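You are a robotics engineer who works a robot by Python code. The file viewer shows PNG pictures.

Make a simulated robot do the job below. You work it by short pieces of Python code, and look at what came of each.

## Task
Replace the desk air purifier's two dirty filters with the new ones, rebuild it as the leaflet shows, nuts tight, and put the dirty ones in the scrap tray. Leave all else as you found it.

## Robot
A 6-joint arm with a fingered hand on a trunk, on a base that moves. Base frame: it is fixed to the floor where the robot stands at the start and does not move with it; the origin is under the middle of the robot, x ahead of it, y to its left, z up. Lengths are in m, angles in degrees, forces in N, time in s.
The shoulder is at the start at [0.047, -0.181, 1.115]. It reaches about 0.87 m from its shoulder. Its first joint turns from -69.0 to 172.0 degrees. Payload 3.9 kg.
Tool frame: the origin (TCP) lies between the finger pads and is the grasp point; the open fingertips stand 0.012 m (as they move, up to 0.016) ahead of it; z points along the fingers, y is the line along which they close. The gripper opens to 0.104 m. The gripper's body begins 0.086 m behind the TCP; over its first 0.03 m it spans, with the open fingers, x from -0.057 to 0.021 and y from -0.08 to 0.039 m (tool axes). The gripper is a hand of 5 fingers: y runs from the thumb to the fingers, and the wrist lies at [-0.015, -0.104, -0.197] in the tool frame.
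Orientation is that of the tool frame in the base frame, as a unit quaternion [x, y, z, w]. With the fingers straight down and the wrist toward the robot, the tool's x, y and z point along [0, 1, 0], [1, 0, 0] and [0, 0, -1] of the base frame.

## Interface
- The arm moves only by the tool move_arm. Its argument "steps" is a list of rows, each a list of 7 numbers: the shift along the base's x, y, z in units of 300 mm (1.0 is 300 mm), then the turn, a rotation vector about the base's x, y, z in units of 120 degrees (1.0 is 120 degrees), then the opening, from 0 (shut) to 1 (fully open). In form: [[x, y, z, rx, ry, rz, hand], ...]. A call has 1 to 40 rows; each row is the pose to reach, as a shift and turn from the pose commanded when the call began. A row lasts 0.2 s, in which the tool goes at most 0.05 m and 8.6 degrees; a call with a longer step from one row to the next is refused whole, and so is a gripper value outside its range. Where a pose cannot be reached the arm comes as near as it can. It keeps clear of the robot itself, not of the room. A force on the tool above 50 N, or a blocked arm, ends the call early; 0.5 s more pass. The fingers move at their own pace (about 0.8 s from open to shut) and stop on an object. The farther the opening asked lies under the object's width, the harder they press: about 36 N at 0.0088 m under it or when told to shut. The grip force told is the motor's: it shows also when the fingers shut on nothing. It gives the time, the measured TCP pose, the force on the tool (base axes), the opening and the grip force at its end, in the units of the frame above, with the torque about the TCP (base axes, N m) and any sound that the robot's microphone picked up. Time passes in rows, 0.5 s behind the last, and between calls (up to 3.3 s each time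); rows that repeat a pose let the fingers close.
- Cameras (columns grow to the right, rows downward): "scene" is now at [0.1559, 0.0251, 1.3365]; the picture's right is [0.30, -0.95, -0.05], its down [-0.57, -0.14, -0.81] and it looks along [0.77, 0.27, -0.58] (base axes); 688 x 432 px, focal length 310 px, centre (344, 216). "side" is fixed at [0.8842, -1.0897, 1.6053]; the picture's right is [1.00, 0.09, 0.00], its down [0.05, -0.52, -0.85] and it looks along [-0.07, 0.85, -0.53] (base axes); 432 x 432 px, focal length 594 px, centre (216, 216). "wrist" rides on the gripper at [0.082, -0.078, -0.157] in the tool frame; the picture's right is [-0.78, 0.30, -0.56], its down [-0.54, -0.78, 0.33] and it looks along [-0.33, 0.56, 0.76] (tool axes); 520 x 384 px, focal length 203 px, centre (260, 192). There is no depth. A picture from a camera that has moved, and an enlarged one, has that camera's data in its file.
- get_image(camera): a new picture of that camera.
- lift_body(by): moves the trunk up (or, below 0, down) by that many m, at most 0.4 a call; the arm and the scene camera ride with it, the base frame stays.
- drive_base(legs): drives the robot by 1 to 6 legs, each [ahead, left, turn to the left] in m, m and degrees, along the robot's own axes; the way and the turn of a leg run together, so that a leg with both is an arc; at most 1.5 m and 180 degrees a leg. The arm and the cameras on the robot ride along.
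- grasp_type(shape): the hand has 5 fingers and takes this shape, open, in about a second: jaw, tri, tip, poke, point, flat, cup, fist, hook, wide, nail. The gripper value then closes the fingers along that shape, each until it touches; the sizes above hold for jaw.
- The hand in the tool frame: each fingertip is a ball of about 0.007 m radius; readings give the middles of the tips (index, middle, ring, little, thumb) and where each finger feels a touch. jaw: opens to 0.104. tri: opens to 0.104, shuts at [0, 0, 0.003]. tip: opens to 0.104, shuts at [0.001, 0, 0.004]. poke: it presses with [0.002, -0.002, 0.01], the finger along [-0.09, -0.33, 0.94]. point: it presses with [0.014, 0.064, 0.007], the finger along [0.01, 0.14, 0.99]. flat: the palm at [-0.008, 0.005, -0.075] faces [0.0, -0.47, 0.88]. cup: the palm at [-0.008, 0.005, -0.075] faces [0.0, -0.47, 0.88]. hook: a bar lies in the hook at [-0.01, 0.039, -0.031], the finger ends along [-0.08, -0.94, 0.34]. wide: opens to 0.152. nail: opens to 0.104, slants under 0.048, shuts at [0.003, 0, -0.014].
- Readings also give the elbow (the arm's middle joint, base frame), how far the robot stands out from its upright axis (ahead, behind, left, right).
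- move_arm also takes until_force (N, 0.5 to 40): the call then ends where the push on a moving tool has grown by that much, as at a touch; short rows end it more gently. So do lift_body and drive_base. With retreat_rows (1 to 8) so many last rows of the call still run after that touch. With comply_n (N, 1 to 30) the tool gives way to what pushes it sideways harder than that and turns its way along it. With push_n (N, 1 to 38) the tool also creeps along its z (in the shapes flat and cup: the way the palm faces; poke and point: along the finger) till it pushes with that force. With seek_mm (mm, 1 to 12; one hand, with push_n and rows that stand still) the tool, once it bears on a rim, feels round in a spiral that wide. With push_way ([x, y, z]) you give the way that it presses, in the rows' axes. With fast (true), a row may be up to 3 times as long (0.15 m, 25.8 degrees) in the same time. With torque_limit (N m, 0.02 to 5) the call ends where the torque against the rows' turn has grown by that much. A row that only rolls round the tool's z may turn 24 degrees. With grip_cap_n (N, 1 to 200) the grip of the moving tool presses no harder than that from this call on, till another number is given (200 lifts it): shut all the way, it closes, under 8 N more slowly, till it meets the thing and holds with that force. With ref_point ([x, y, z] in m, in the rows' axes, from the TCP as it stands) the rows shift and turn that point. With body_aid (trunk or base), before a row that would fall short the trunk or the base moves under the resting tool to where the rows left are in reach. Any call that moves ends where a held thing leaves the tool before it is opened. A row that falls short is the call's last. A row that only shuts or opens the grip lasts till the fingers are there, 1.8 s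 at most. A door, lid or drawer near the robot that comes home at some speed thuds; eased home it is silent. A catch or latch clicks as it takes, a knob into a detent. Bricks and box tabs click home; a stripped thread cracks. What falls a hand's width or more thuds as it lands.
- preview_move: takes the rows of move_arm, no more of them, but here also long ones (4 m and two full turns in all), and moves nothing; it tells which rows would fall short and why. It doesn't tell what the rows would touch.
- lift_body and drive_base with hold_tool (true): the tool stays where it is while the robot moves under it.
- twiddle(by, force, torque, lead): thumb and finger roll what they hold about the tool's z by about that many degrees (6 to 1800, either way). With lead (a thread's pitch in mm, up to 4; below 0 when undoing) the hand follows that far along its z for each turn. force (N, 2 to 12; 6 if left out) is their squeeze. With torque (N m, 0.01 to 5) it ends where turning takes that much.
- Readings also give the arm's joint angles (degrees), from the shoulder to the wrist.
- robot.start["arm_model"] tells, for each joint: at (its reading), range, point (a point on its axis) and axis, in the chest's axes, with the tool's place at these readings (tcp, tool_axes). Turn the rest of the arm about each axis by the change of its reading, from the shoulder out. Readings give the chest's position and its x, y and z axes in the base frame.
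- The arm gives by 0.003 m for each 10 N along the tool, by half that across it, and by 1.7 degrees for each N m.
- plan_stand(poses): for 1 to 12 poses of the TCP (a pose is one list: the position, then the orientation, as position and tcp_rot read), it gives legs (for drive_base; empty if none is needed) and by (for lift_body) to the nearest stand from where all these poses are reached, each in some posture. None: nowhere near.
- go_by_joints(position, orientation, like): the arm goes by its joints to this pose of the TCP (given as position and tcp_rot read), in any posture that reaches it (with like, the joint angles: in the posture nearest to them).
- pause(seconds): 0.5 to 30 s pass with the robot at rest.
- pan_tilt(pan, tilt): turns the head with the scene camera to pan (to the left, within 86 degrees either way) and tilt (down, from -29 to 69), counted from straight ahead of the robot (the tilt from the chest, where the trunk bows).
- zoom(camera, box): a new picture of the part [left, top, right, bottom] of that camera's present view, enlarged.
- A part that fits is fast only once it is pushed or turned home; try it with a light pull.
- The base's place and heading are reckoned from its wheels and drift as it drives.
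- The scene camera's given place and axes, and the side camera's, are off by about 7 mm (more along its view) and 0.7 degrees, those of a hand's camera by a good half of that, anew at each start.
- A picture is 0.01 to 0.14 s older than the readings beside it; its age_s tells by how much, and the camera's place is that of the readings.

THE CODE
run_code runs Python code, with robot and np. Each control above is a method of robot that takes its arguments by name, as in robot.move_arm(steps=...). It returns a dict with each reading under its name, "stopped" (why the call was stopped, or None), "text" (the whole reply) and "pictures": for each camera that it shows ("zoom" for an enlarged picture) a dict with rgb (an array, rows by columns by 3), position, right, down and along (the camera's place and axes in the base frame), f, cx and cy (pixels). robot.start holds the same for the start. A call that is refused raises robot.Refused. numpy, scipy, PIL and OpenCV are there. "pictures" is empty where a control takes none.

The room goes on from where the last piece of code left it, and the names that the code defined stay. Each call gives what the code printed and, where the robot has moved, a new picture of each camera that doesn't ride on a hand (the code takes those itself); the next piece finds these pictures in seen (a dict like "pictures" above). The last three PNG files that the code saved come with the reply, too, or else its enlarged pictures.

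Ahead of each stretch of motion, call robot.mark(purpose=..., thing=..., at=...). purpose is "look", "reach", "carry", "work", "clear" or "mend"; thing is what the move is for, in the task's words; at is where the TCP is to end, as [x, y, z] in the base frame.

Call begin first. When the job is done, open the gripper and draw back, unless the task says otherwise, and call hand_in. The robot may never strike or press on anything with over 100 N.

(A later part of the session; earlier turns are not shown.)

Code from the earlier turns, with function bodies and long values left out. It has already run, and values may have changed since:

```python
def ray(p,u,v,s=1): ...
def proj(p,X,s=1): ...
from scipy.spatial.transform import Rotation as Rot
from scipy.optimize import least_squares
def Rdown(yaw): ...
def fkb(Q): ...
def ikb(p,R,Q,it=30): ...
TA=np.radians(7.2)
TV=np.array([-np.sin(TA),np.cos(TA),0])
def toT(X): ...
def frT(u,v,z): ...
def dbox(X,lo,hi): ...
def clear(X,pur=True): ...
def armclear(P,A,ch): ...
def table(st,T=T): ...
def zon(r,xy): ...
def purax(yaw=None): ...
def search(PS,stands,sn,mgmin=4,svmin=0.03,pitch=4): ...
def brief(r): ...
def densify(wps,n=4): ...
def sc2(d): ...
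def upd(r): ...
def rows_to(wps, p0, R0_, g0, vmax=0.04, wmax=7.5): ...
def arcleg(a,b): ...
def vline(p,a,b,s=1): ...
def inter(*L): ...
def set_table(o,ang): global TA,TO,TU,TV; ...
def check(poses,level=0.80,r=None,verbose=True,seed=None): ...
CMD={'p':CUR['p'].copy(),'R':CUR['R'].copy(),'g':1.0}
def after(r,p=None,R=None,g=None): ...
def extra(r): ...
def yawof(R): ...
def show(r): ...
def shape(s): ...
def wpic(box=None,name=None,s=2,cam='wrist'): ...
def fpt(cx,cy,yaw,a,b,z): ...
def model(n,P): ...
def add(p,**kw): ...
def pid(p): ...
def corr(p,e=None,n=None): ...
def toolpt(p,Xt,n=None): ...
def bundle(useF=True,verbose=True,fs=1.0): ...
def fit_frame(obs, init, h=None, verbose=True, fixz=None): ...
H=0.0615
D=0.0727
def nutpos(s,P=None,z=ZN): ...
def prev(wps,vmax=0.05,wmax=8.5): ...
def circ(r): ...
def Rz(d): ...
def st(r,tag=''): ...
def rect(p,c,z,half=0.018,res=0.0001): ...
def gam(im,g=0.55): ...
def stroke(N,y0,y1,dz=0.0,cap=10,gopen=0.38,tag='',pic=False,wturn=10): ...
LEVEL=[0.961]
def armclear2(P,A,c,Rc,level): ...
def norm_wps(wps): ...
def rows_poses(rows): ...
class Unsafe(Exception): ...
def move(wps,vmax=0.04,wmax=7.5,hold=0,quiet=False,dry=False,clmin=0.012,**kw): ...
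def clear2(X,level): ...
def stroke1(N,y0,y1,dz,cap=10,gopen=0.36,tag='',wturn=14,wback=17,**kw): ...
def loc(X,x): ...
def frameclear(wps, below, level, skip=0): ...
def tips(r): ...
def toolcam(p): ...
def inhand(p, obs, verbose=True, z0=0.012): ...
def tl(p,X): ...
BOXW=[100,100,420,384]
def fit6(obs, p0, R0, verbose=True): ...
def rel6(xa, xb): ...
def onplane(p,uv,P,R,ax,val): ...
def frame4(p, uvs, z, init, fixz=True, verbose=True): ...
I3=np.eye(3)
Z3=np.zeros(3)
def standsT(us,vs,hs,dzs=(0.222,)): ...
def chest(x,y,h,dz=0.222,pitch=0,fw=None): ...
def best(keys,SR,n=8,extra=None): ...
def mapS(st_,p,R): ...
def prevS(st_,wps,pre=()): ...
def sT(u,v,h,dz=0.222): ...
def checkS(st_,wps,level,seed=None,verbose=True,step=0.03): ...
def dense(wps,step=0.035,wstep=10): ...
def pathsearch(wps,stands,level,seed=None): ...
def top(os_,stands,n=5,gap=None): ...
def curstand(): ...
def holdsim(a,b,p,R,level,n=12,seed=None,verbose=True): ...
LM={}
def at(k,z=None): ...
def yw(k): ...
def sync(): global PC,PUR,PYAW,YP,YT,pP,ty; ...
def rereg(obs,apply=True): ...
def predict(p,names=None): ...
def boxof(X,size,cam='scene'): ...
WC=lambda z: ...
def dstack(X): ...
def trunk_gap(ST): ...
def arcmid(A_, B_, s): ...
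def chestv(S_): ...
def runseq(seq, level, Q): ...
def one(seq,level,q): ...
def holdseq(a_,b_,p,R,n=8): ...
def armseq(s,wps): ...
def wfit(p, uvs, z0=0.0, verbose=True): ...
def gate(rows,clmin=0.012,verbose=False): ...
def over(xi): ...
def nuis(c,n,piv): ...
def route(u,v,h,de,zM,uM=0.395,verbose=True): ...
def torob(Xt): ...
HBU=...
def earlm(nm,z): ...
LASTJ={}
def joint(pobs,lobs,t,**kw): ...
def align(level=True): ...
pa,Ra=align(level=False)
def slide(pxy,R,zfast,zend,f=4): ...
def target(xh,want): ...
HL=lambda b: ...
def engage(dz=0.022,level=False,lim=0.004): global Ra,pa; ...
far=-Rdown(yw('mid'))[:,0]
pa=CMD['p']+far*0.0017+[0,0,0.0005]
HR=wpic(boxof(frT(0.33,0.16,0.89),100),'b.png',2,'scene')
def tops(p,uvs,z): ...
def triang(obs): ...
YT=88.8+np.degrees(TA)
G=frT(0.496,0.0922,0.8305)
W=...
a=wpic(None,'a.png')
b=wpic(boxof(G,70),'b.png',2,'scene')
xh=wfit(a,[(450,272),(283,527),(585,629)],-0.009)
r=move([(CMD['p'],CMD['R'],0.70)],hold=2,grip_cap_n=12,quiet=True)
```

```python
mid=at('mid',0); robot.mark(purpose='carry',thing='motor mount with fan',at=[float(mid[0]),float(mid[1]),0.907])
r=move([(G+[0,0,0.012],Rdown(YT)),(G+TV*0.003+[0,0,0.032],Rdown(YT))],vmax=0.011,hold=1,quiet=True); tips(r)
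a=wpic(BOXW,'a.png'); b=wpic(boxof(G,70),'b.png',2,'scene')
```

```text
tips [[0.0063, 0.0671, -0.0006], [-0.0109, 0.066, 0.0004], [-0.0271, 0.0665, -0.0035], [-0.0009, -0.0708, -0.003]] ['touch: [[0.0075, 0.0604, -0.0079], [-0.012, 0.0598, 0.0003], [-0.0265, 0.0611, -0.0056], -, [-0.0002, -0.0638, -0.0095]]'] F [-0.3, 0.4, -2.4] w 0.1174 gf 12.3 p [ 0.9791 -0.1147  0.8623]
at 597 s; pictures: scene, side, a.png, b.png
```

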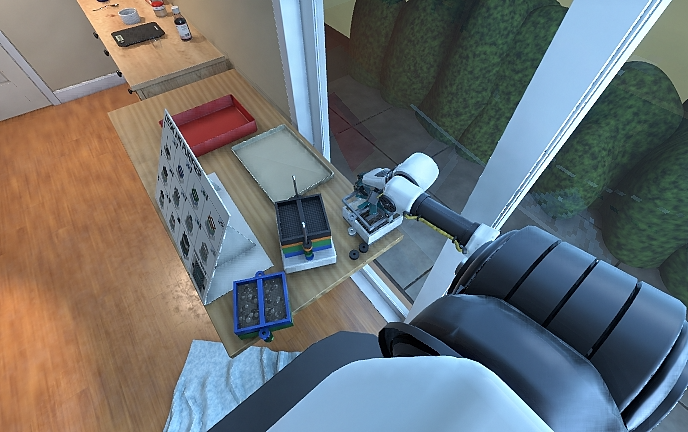

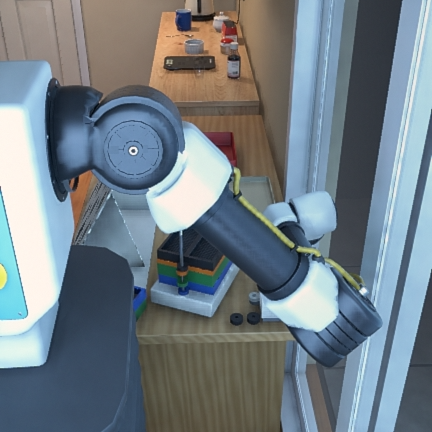

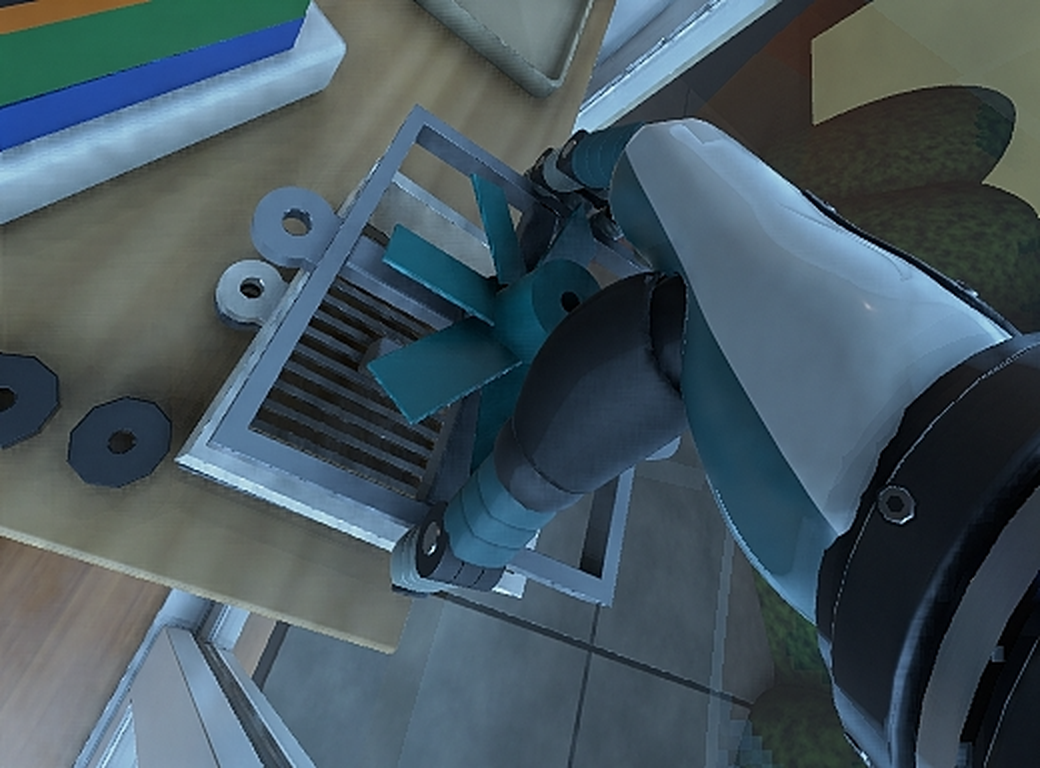

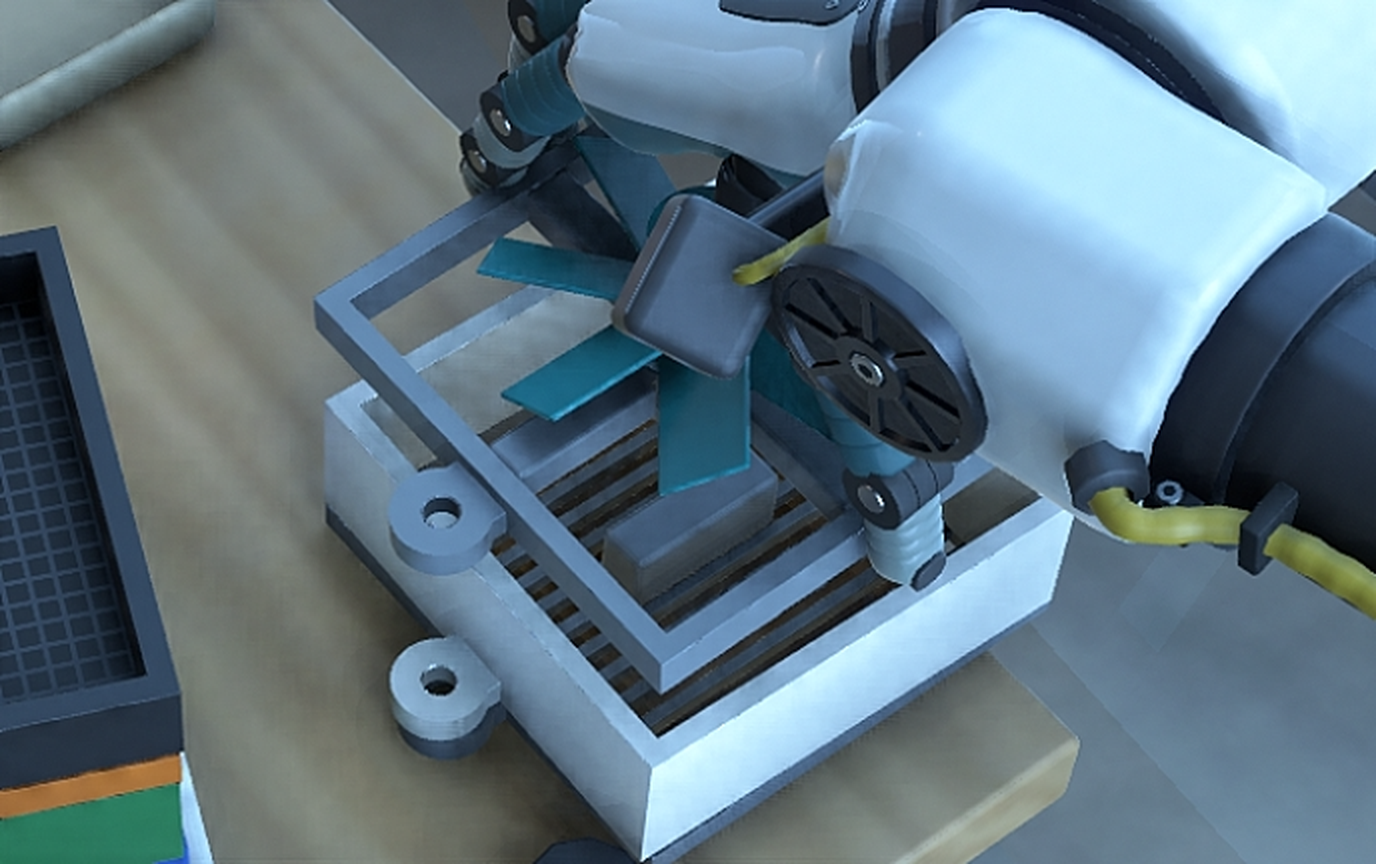

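```python
xi=wfit(a,[(418,104),(212,445),(611,606)],-0.008)
cam=toolcam(a)
def fitsz(p,obs,z0):
    cam=toolcam(p)
    def f(x):
        Rr=Rot.from_rotvec([0,0,x[3]]).as_matrix()
        return np.concatenate([proj(cam,x[:3]+Rr@np.array([c[0]*(1 if abs(c[0])==D else 1),c[1]*x[4],c[2]]),2)-np.array(uv) for c,uv in obs])
    s=least_squares(f,[0,0,z0,0,1],x_scale=[.001]*3+[.01,.01]); print((s.x[:3]*1000).round(1),np.degrees(s.x[3]).round(1),s.x[4]*H*2,s.fun.round(1)); return s.x
xs=fitsz(a,[((H,H,0),(418,104)),((H,-H,0),(212,445)),((-H,-H,0),(611,606)),((D,0,0.004),(296,222))],-0.008)
Pm,ym=over(xs); print(Pm,ym)
below=0.012+xs[2]+0.001; zc=0.9755+0.006+below-0.001; print(below,zc)
W=[(frT(0.478,0.165,0.922),Rdown(97)),(frT(0.43,0.185,0.990),Rdown(117)),(frT(0.37,0.172,1.000),Rdown(138)),(Pm+[0,0,0.999],Rdown(ym)),(Pm+[0,0,zc],Rdown(ym))]
move(W,dry='v'); print(frameclear(W,below,0.902))
```

```text
tool mm [-0.1 -2.6 -8.9] deg -0.8 res [ 1.5 -3.8  1.7  2.3 -3.7  0.2]
[  0.4  -4.6 -11.1] -0.7 0.1188781842161438 [-1.2 -0.6  0.8 -0.2 -0.3  0.8  0.3 -0. ]
[ 0.7789 -0.0719  0.    ] 159.46815479570125
0.0018999805639313598 0.9823999805639314
[0.49  0.118 0.882] [ -6.  42.   0.  98.  36. -53.   9.] elT [ 0.47 -0.3   1.1 ] err 0.000 cl 0.040 mg 46 sv 0.095
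[0.484 0.142 0.902] [ -1.  41.   0.  97.  37. -58.   6.] elT [ 0.46 -0.27  1.09] err 0.000 cl 0.047 mg 47 sv 0.096
[0.478 0.165 0.922] [  5.  39.   0.  95.  38. -62.   3.] elT [ 0.45 -0.25  1.09] err 0.000 cl 0.048 mg 49 sv 0.098
[0.462 0.172 0.945] [  8.  40.   0.  97.  43. -66.  -3.] elT [ 0.45 -0.24  1.1 ] err 0.000 cl 0.042 mg 47 sv 0.093
[0.446 0.178 0.967] [ 11.  40.   0.  99.  47. -71.  -9.] elT [ 0.45 -0.22  1.1 ] err 0.000 cl 0.038 mg 44 sv 0.090
[0.43  0.185 0.99 ] [ 15.  40.   0.  99.  51. -76. -14.] elT [ 0.45 -0.21  1.11] err 0.000 cl 0.039 mg 39 sv 0.088
[0.41  0.181 0.993] [ 15.  39.   0. 100.  54. -79. -20.] elT [ 0.45 -0.2   1.1 ] err 0.000 cl 0.043 mg 36 sv 0.088
[0.39  0.176 0.997] [ 16.  37.   0. 101.  56. -82. -25.] elT [ 0.44 -0.2   1.1 ] err 0.000 cl 0.050 mg 33 sv 0.088
[0.37  0.172 1.   ] [ 18.  35.   0. 102.  58. -86. -30.] elT [ 0.43 -0.19  1.1 ] err 0.000 cl 0.059 mg 29 sv 0.090
[0.347 0.165 1.   ] [ 19.  33.   0. 103.  59. -90. -35.] elT [ 0.42 -0.18  1.09] err 0.000 cl 0.072 mg 25 sv 0.091
[0.323 0.158 0.999] [ 20.  30.   0. 104.  60. -94. -40.] elT [ 0.4  -0.18  1.08] err 0.000 cl 0.088 mg 21 sv 0.093
[0.3   0.151 0.999] [ 21.  26.   0. 104.  60. -99. -45.] elT [ 0.38 -0.17  1.08] err 0.000 cl 0.106 mg 16 sv 0.096
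[0.3   0.151 0.982] [ 20.  25.   0. 102.  59. -98. -47.] elT [ 0.38 -0.17  1.07] err 0.000 cl 0.111 mg 17 sv 0.098
True err 0.0000 cl 0.038 mg 15.8 sv 0.088 | every row is in reach 13 rows
0.005883473534102619
at 597 s; pictures: scene, side
```

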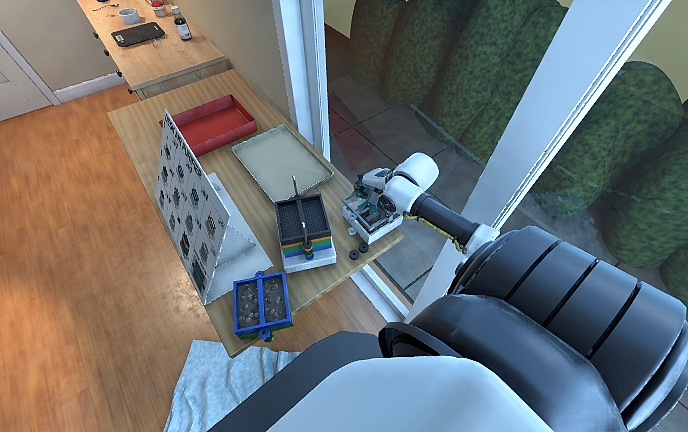

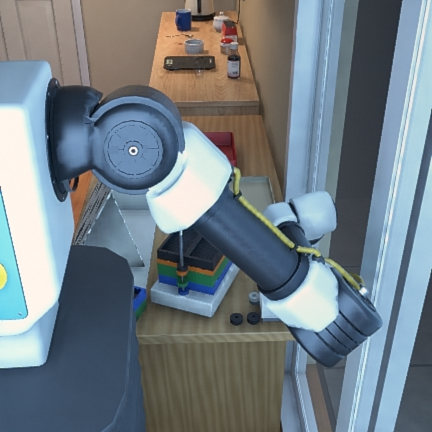

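```python
xi=np.array([0.0,-0.0024,-0.0085,np.radians(-0.8)]); Pm,ym=over(xi)
W=[(frT(0.478,0.165,0.922),Rdown(97)),(frT(0.43,0.185,0.990),Rdown(117)),(frT(0.37,0.172,1.000),Rdown(138)),(Pm+[0,0,0.998],Rdown(ym)),(Pm+[0,0,0.987],Rdown(ym))]
print(frameclear(W[:4],0.005,0.902))
r=move(W,vmax=0.03,wmax=6,hold=2); tips(r)
a=wpic(BOXW,'a.png'); b=wpic(HBU,'b.png',2,'scene'); a2=wpic([160,155,230,225],'c.png'); predict(a); predict(b); predict(a2)
```

```text
0.012088669924909118
t 601.6 p [ 0.7803 -0.0724  0.9859] yaw 159.1 z-axis [ 0.006 -0.001 -1.   ] F [-0.4, -0.1, -1.9] T [0.0, 0.02, 0.01] w 0.1194 gf 12.0 q [19.6, 25.5, 0.0, 104.0, 58.6, -98.3, -45.5]
    mean force: [-0.08, 0.08, -1.94]
    fingertips: [[0.0071, 0.0671, -0.0009], [-0.0098, 0.0648, -0.0005], [-0.0274, 0.0649, -0.003], [-0.043, 0.0576, -0.0188], [0.0004, -0.0701, -0.0046]]
    touch: [[0.0059, 0.0594, -0.0082], [-0.01, 0.0589, -0.0005], [-0.0277, 0.0598, -0.0049], -, [-0.0001, -0.0644, -0.0098]]
    joints allow a turn about the tool's z of: [110.0, -30.0]
   tips [[0.0071, 0.0671, -0.0009], [-0.0098, 0.0648, -0.0005], [-0.0274, 0.0649, -0.003], [0.0004, -0.0701, -0.0046]] ['touch: [[0.0059, 0.0594, -0.0082], [-0.01, 0.0589, -0.0005], [-0.0277, 0.0598, -0.0049], -, [-0.0001, -0.0644, -0.0098]]'] F [-0.08, 0.08, -1.94] w 0.1194 gf 12.0 p [ 0.7803 -0.0724  0.9859]
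{'foot_near': (314, 236), 'foot_far': (709, 318), 'nut1': (28, 587), 'nut2': (9, 683), 'mount_fl': (335, 693), 'orange_fl': (536, 615), 'rod_near': (283, 239), 'foot_front': (343, 25), 'rod_far': (619, 428), 'foot_rf': (442, 449), 'foot_rn': (213, 341), 'thr_near': (273, 253), 'thr_far': (596, 431), 'ear_blue': (215, 338), 'ear_green': (221, 329), 'top_nl': (336, 206), 'top_nr': (176, 460), 'top_fr': (457, 570), 'top_fl': (533, 326)}
{'foot_far': (11, 141), 'nut1': (1110, 786), 'nut2': (1185, 731), 'mount_fl': (1021, 406), 'mount_nl': (1234, 630), 'orange_fl': (807, 238), 'orange_fr': (1061, 108), 'leaf_top': (141, 486), 'rod_near': (712, 541), 'rod_far': (633, 169), 'foot_rf': (686, 464), 'foot_rn': (758, 808), 'thr_near': (716, 568), 'thr_far': (638, 199), 'ear_blue': (756, 796), 'ear_green': (750, 764), 'top_nl': (530, 686), 'top_nr': (924, 607), 'top_fr': (846, 310), 'top_fl': (483, 375)}
{'foot_near': (397, 357), 'rod_near': (272, 368), 'thr_near': (233, 425), 'ear_green': (24, 731), 'top_nl': (487, 233)}
at 602 s; pictures: scene, side, a.png, b.png, c.png
```

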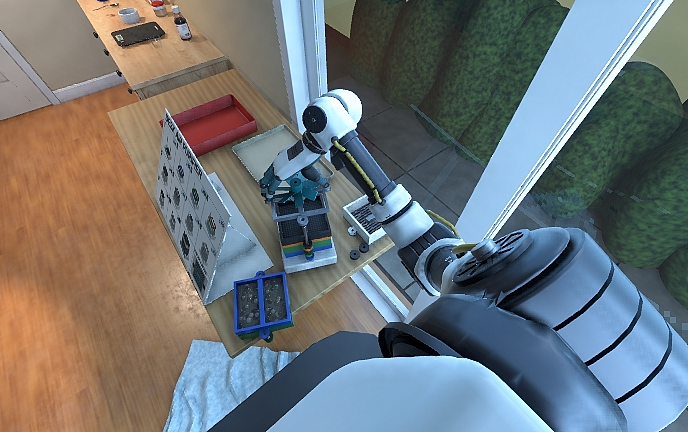

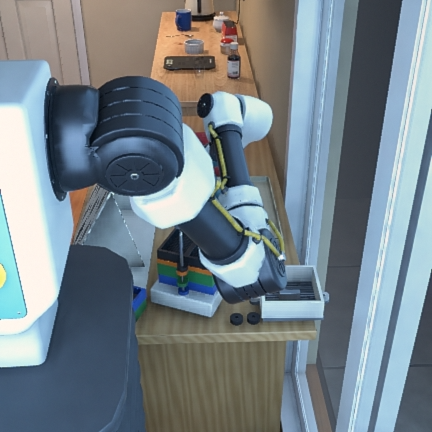

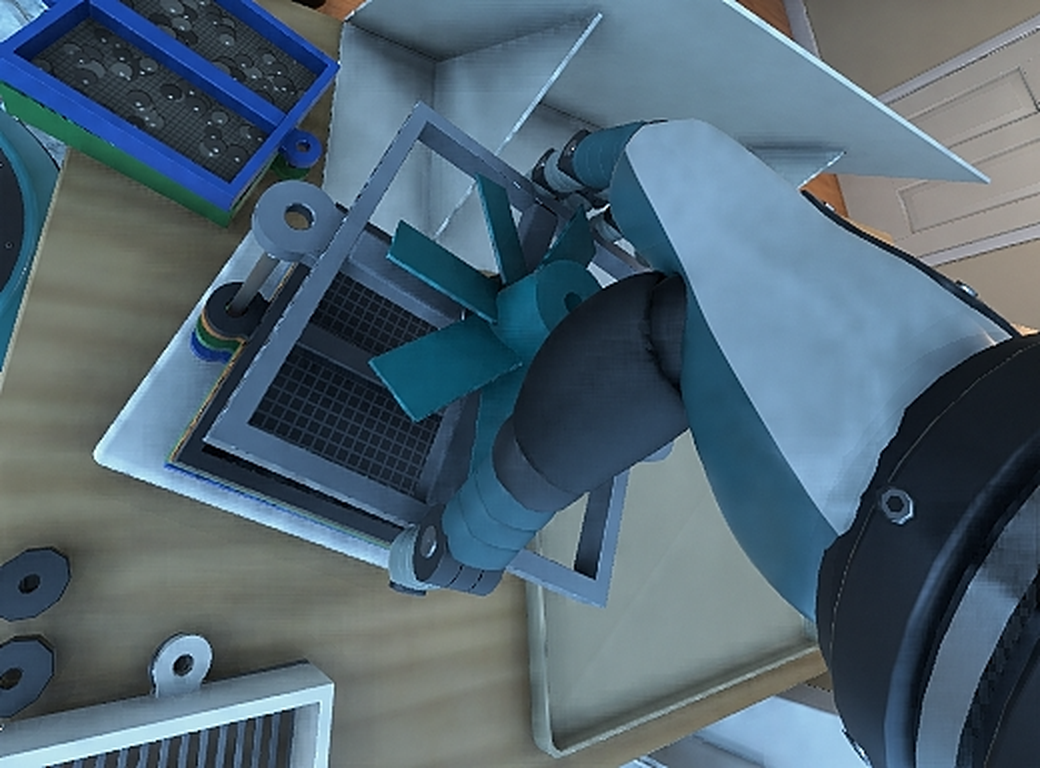

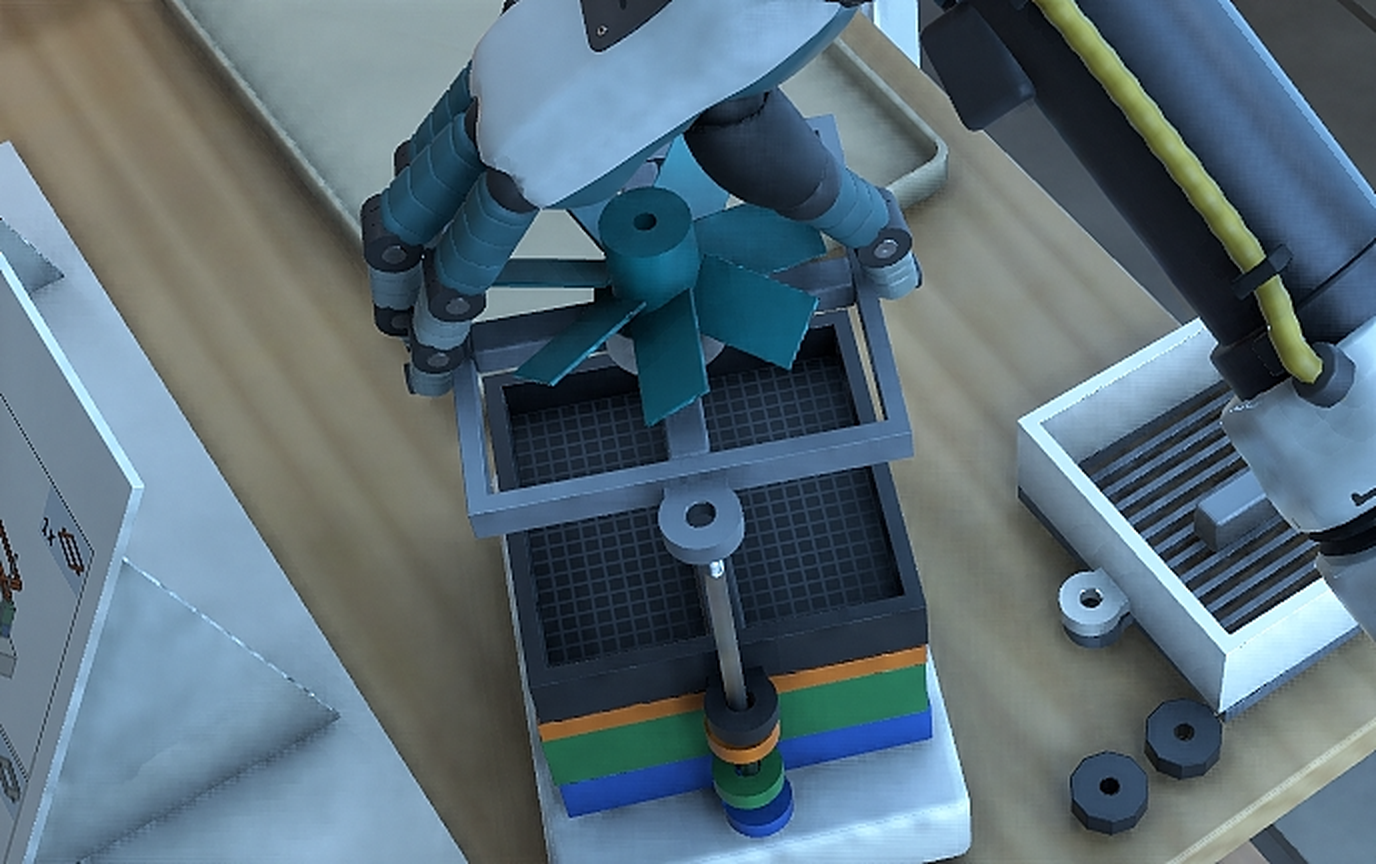

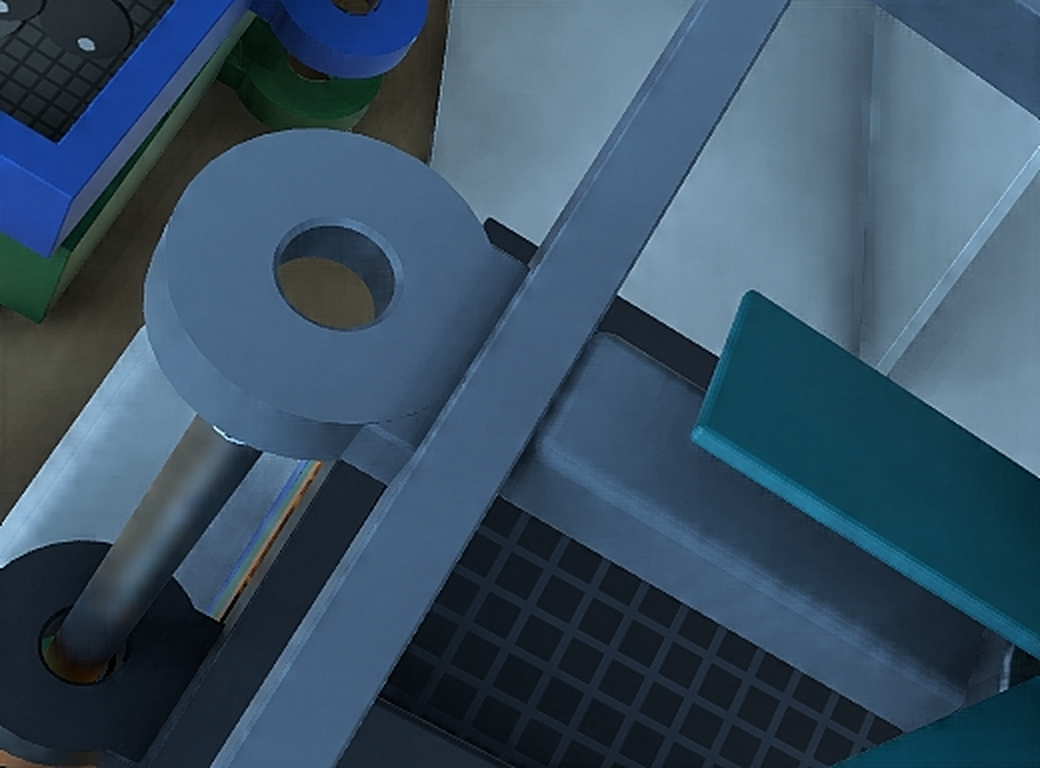

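```python
t=0.012; earlm('ear_black',0.888)
for k in ('mount_fl','mount_nl','orange_fl','orange_fr'): LM.pop(k,None)
PO=[(b,(H,H,0),(471,516)),(b,(H,-H,0),(912,433)),(b,(-H,-H,0),(833,115)),(b,(H,H,t),(477,538)),(b,(H,-H,t),(913,456)),(b,(D,0,0.004),(701,514)),
    (a,(H,H,0),(421,101)),(a,(H,-H,0),(210,440)),(a,(-H,-H,0),(607,607)),(a2,(D,0,0.004),(339,274))]
LO=[(a,'top_nr',(177,458)),(a,'nut1',(29,583)),(a,'nut2',(10,677)),(a2,'ear_black',(82,644)),(a2,'top_nl',(487,219)),
    (b,'nut1',(1109,786)),(b,'nut2',(1184,732)),(b,'top_nl',(532,686)),(b,'top_nr',(925,607)),(b,'top_fr',(847,311)),(b,'ear_black',(741,699)),
    (HR,'rod_far',(564,127)),(HR,'rod_near',(650,536))]
joint(PO,LO,t,z0=-0.008)
b2=wpic([288,205,323,240],'b.png',2,'scene'); c=wpic([150,190,230,270],'c.png',2,'side')
```

```text
res [[-0.9, -0.8], [-0.2, -0.6], [-0.2, -0.8], [0.7, 0.5], [0.3, 0.5], [-0.1, -0.0], [-0.2, -0.8], [0.2, -0.8], [-0.9, 0.2], [-0.2, 0.8], [0.0, 0.3], [0.0, 0.2], [0.3, 1.2], [-0.4, -2.3], [1.3, 0.5], [0.4, 0.0], [0.4, -0.5], [-0.7, -0.1], [-0.7, 0.2], [-0.6, -0.2], [-0.9, 1.9], [1.8, 0.4], [1.7, 0.1]]
in hand mm [-0.  -2.9 -9.3] deg [ 0.6 -1.1  0.1] world tilt [1.2 0.8]
rod-hole near [ 1.3 -0.8 -6.3] far [-1.6 -0.4 -9.2] shift [-0.1 -0.6 -7.8] yaw 1.13
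at 602 s; pictures: b.png, c.png
```

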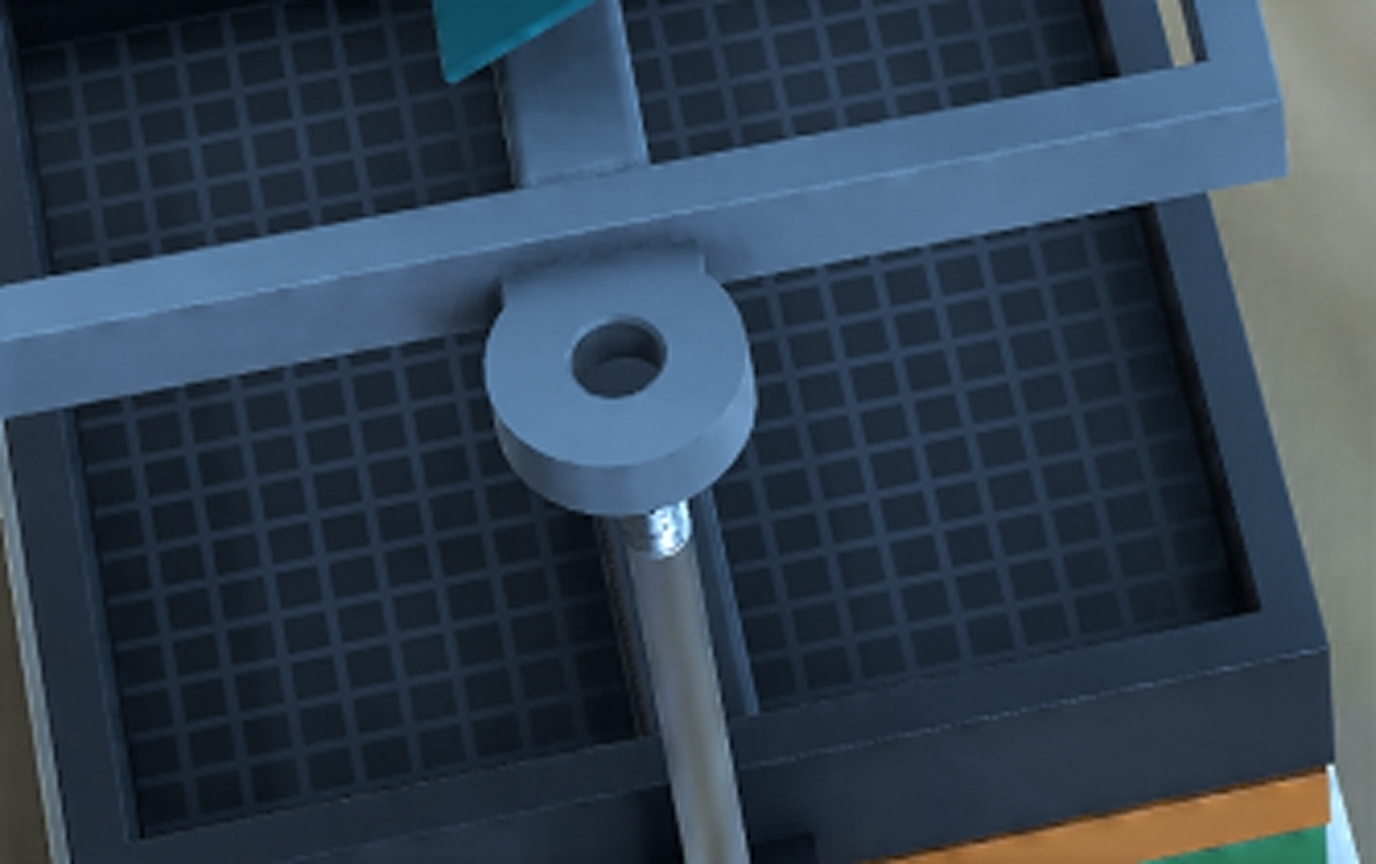

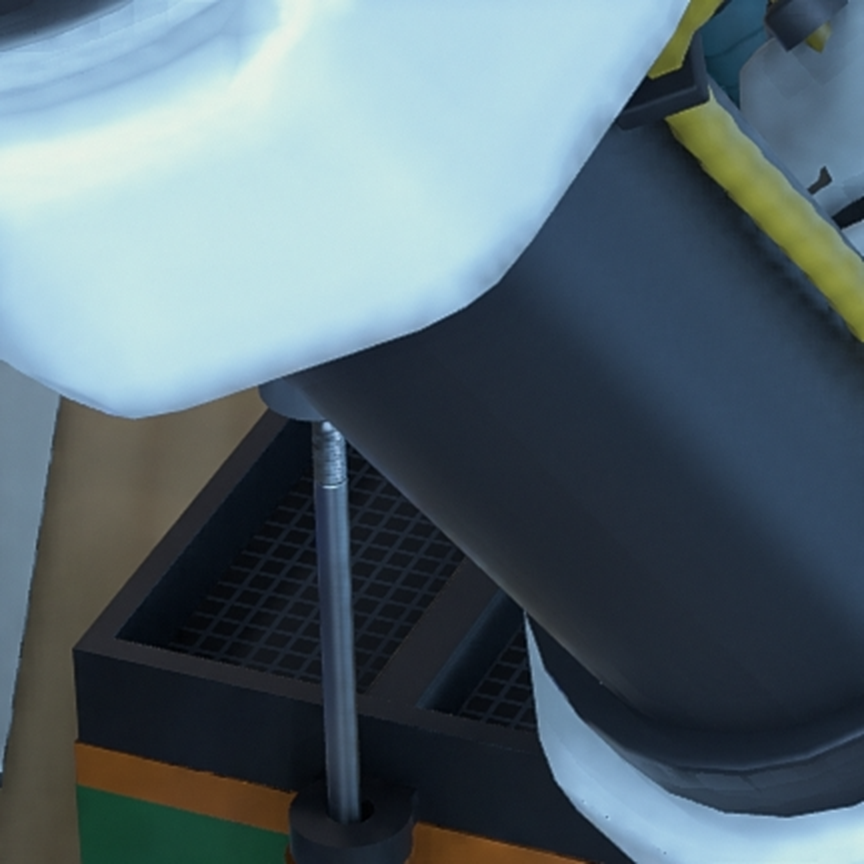

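```python
LASTJ['d']=LASTJ['d']+far*0.0006; LASTJ['dyaw']=0.95
r=engage(dz=0.026)
if not r['stopped']:
    r=slide(pa,Ra,0.920,0.900)
a=wpic(BOXW,'a.png'); b=wpic(HBU,'b.png',2,'scene')
```

```text
to [ 0.7808 -0.0732  0.987 ] 160.29638777188288 [ 0.  0. -1.]
t 605.0 p [ 0.7809 -0.0721  0.9621] yaw 160.2 z-axis [ 0.002 -0.003 -1.   ] F [-0.1, 1.9, -1.9] T [0.01, -0.01, -0.04] w 0.1194 gf 11.9 q [18.5, 24.2, 0.0, 101.0, 57.3, -96.4, -49.5]
    mean force: [-0.79, 1.17, -1.5]
    fingertips: [[0.0071, 0.0671, -0.0009], [-0.0106, 0.0661, -0.0001], [-0.0274, 0.0649, -0.003], [-0.043, 0.0576, -0.0188], [0.0004, -0.0701, -0.0046]]
    touch: [[0.0063, 0.0605, -0.0078], [-0.0102, 0.06, 0.0001], [-0.0268, 0.0603, -0.0062], -, [0.0002, -0.0648, -0.0105]]
    joints allow a turn about the tool's z of: [110.0, -30.0]
   tips [[0.0071, 0.0671, -0.0009], [-0.0106, 0.0661, -0.0001], [-0.0274, 0.0649, -0.003], [0.0004, -0.0701, -0.0046]] ['touch: [[0.0063, 0.0605, -0.0078], [-0.0102, 0.06, 0.0001], [-0.0268, 0.0603, -0.0062], -, [0.0002, -0.0648, -0.0105]]'] F [-0.79, 1.17, -1.5] w 0.1194 gf 11.9 p [ 0.7809 -0.0721  0.9621]
   tips [[0.0071, 0.0671, -0.0009], [-0.0106, 0.0661, -0.0001], [-0.0274, 0.0649, -0.003], [0.0004, -0.0701, -0.0046]] ['touch: [[0.0056, 0.0596, -0.007], [-0.0112, 0.0597, 0.0011], [-0.0268, 0.0595, -0.0056], -, [0.0006, -0.0645, -0.009]]'] F [-0.6, 0.1, -2.0] w 0.1194 gf 12.0 p [ 0.7808 -0.0723  0.9194]
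t 608.7 p [ 0.7811 -0.0726  0.9065] yaw 160.4 z-axis [-0.001 -0.006 -1.   ] F [0.0, 0.6, 0.4] T [-0.04, 0.14, 0.06] w 0.1191 gf 12.1 q [16.7, 21.4, 0.0, 93.7, 54.2, -91.1, -56.7]
    fingertips: [[0.0071, 0.0671, -0.0009], [-0.0116, 0.0654, -0.0007], [-0.0274, 0.0649, -0.003], [-0.043, 0.0576, -0.0188], [0.0004, -0.0701, -0.0046]]
    touch: [[0.0059, 0.06, -0.0084], [-0.0113, 0.0602, 0.0002], [-0.0274, 0.0596, -0.0053], -, [0.0001, -0.0642, -0.0093]]
    joints allow a turn about the tool's z of: [120.0, -40.0]
    stopped in row 5: the force on the tool changed by as much as was asked; the commanded pose now lies on the row's line, as far along as the tool got
   tips [[0.0071, 0.0671, -0.0009], [-0.0116, 0.0654, -0.0007], [-0.0274, 0.0649, -0.003], [0.0004, -0.0701, -0.0046]] ['touch: [[0.0059, 0.06, -0.0084], [-0.0113, 0.0602, 0.0002], [-0.0274, 0.0596, -0.0053], -, [0.0001, -0.0642, -0.0093]]'] F [0.0, 0.6, 0.4] w 0.1191 gf 12.1 p [ 0.7811 -0.0726  0.9065]
at 609 s; pictures: scene, side, a.png, b.png
```

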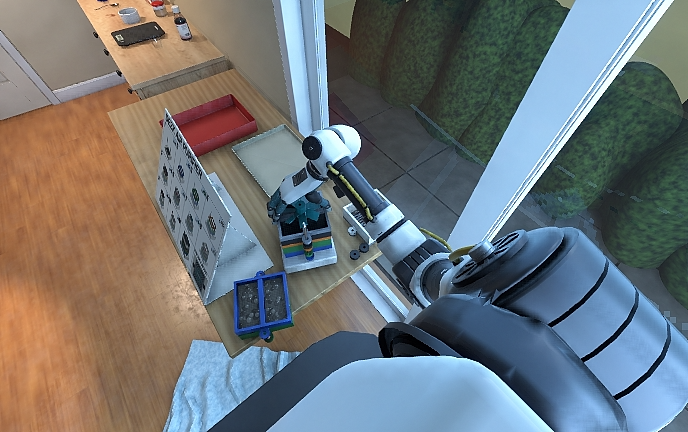

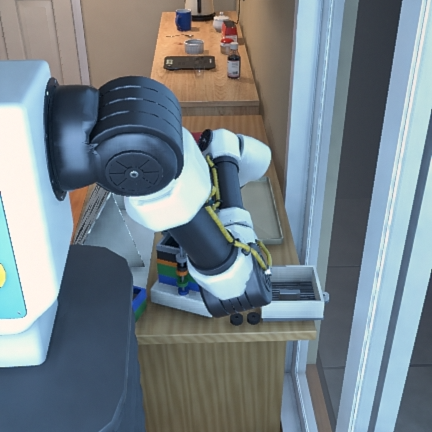

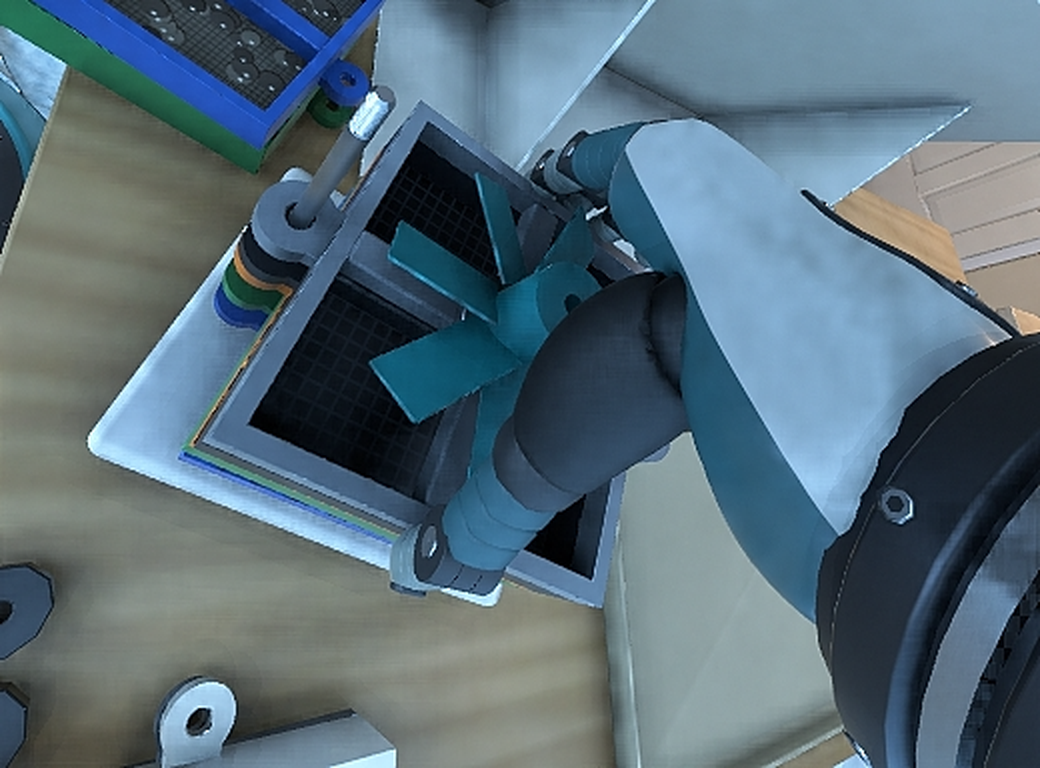

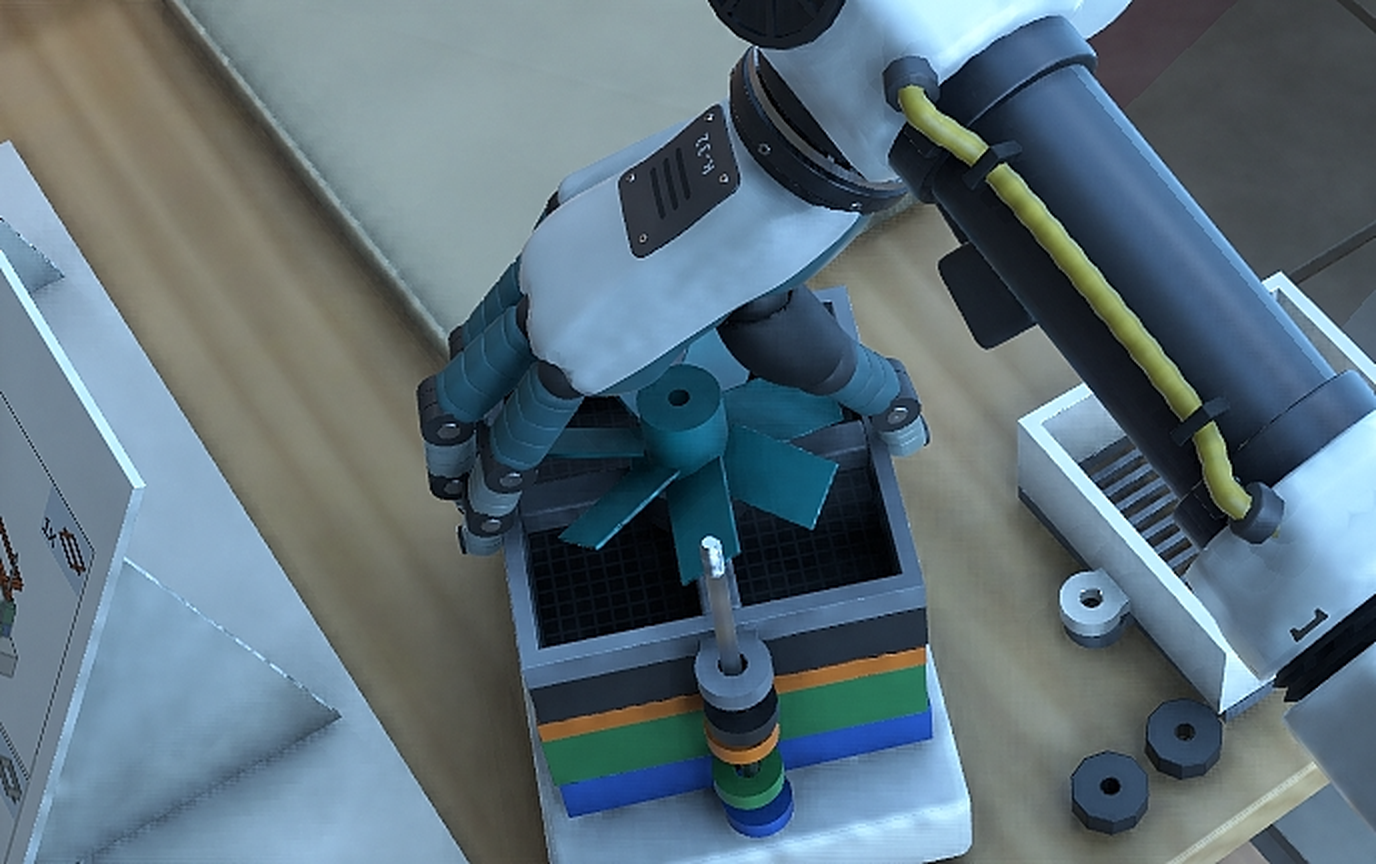

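```python
S=[toT(onplane(b,uv,Z3,I3,2,0.827)) for uv in [(1019,421),(1226,652),(1280,273)]]; print(np.round(S,4), toT(onplane(b,(1091,597),Z3,I3,2,0.795)))
print(toT(onplane(a,(200,720),Z3,I3,2,0.795)))
LEVEL[0]=0.915
YT=88.6+np.degrees(TA); G=frT(0.4975,0.0925,0.8185)
p0=CMD['p'].copy(); Rr=CMD['R'].copy()
W0=[(p0,Rr,0.92),(p0*[1,1,0]+[0,0,0.975],Rr,0.92)]
W=[(frT(0.325,0.16,0.997),Rdown(150),0.92),(frT(0.39,0.18,0.995),Rdown(125),0.92),(frT(0.465,0.205,0.975),Rdown(99),0.95),(frT(0.495,0.18,0.915),Rdown(YT),1.0),(G+TV*0.02+[0,0,0.052],Rdown(YT),1.0)]
move(W0+W,dry='v')
# fingertip clearance from rods
rows=rows_to(norm_wps(W0+W),CMD['p'],CMD['R'],0.9,0.008,3); m=[]
for p,R in rows_poses(rows):
    for tp in [(0.0055,0.081,-0.009),(-0.011,0.081,-0.008),(-0.028,0.079,-0.011),(-0.046,0.07,-0.03),(0,-0.081,-0.009)]:
        X=p+R@np.array(tp)
        for nm in('rod_near','rod_far'):
            r_=frT(*LM[nm]); m.append(np.hypot(np.linalg.norm((X-r_)[:2]),max(0,X[2]-r_[2]))-0.011)
print(min(m))
```

```text
[[0.4376 0.1538 0.827 ]
 [0.4345 0.0322 0.827 ]
 [0.5604 0.1505 0.827 ]] [0.4249 0.0935 0.795 ]
[0.4222 0.0943 0.795 ]
[0.302 0.15  0.906] [ 17.  22.   0.  93.  55. -91. -57.] elT [ 0.36 -0.19  1.06] err 0.000 cl 0.079 mg 24 sv 0.110
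[0.302 0.15  0.941] [ 18.  24.   0.  97.  57. -94. -53.] elT [ 0.37 -0.18  1.07] err 0.000 cl 0.105 mg 21 sv 0.105
[0.302 0.15  0.975] [ 19.  26.   0. 101.  59. -97. -49.] elT [ 0.38 -0.18  1.07] err 0.000 cl 0.110 mg 18 sv 0.099
[0.314 0.155 0.986] [ 19.  28.   0. 103.  59. -95. -43.] elT [ 0.39 -0.18  1.08] err 0.000 cl 0.098 mg 20 sv 0.096
[0.325 0.16  0.997] [ 19.  30.   0. 104.  59. -93. -38.] elT [ 0.4  -0.18  1.08] err 0.000 cl 0.088 mg 22 sv 0.093
[0.341 0.165 0.996] [ 18.  32.   0. 104.  58. -89. -34.] elT [ 0.41 -0.19  1.09] err 0.000 cl 0.077 mg 26 sv 0.092
[0.358 0.17  0.996] [ 17.  34.   0. 103.  56. -86. -29.] elT [ 0.42 -0.19  1.09] err 0.000 cl 0.068 mg 29 sv 0.091
[0.374 0.175 0.996] [ 16.  35.   0. 103.  54. -83. -24.] elT [ 0.43 -0.2   1.09] err 0.000 cl 0.062 mg 32 sv 0.090
[0.39  0.18  0.995] [ 15.  36.   0. 102.  52. -80. -19.] elT [ 0.43 -0.2   1.1 ] err 0.000 cl 0.056 mg 35 sv 0.089
[0.409 0.186 0.99 ] [ 15.  37.   0. 101.  49. -78. -15.] elT [ 0.44 -0.2   1.1 ] err 0.000 cl 0.054 mg 37 sv 0.090
[0.428 0.192 0.985] [ 15.  37.   0.  99.  45. -75. -10.] elT [ 0.44 -0.2   1.1 ] err 0.000 cl 0.053 mg 40 sv 0.092
[0.446 0.199 0.98 ] [ 15.  37.   0.  96.  42. -73.  -6.] elT [ 0.44 -0.2   1.1 ] err 0.000 cl 0.053 mg 42 sv 0.094
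[0.465 0.205 0.975] [ 16.  37.   0.  93.  38. -72.  -1.] elT [ 0.43 -0.2   1.1 ] err 0.000 cl 0.055 mg 43 sv 0.097
[0.48  0.192 0.945] [ 12.  37.   0.  92.  36. -66.   2.] elT [ 0.44 -0.22  1.09] err 0.000 cl 0.051 mg 49 sv 0.099
[0.495 0.18  0.915] [  9.  37.   0.  89.  35. -61.   4.] elT [ 0.44 -0.23  1.09] err 0.000 cl 0.042 mg 54 sv 0.102
[0.496 0.158 0.9  ] [  3.  39.   0.  92.  35. -58.   6.] elT [ 0.45 -0.26  1.09] err 0.000 cl 0.042 mg 52 sv 0.100
[0.497 0.135 0.885] [ -2.  41.   0.  94.  36. -54.   9.] elT [ 0.46 -0.28  1.09] err 0.000 cl 0.041 mg 50 sv 0.097
[0.497 0.113 0.87 ] [ -8.  42.   0.  96.  35. -50.  11.] elT [ 0.46 -0.3   1.1 ] err 0.000 cl 0.040 mg 48 sv 0.093
True err 0.0000 cl 0.040 mg 17.8 sv 0.089 | every row is in reach 18 rows
0.026425230939406286
at 609 s; pictures: scene, side
```

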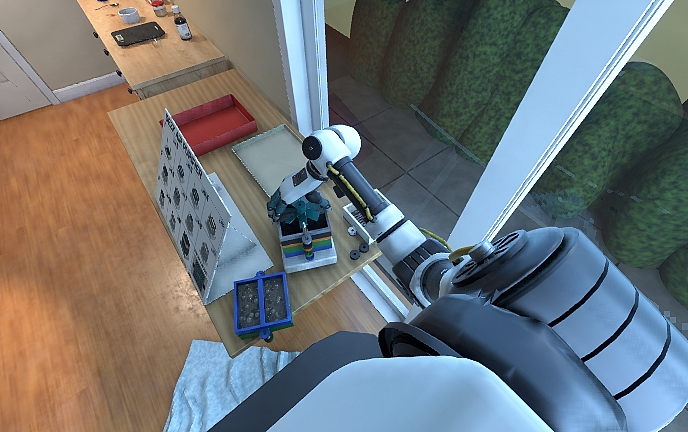

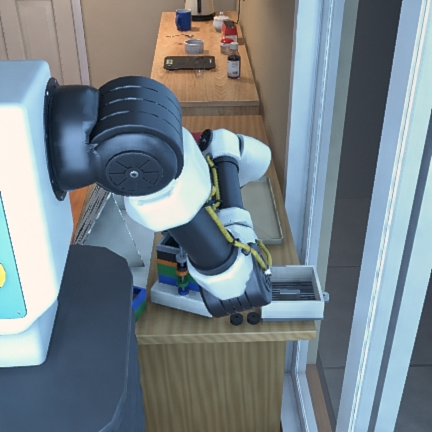

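```python
G=frT(0.4972,0.0935,0.8185)
robot.mark(purpose='clear',thing='motor mount with fan',at=[float(p0[0]),float(p0[1]),0.975])
r=move(W0,quiet=True)
robot.mark(purpose='reach',thing='white shroud',at=[float(v) for v in G])
r=move(W[:-1]+[(G+TV*0.02+[0,0,0.052],Rdown(YT),1.0),(G+TV*0.002+[0,0,0.025],Rdown(YT),0.96),(G,Rdown(YT),0.92)],hold=1); tips(r)
a=wpic(BOXW,'a.png'); b=wpic(HBU,'b.png',2,'scene')
```

```text
t 615.1 p [ 0.9797 -0.1176  0.8176] yaw 91.8 z-axis [ 0.002 -0.004 -1.   ] F [-1.1, -0.5, 0.8] T [-0.01, 0.0, 0.01] w 0.1406 gf 0.1 q [-9.3, 37.1, 0.0, 91.2, 32.5, -45.0, 6.9]
    fingertips: [[0.0061, 0.0769, -0.0092], [-0.0107, 0.0772, -0.0074], [-0.0273, 0.0773, -0.0106], [-0.0434, 0.071, -0.0305], [-0.0001, -0.0781, -0.0095]]
    joints allow a turn about the tool's z of: [160.0, -90.0]
   tips [[0.0061, 0.0769, -0.0092], [-0.0107, 0.0772, -0.0074], [-0.0273, 0.0773, -0.0106], [-0.0001, -0.0781, -0.0095]] [] F [-1.1, -0.5, 0.8] w 0.1406 gf 0.1 p [ 0.9797 -0.1176  0.8176]
at 615 s; pictures: scene, side, a.png, b.png
```

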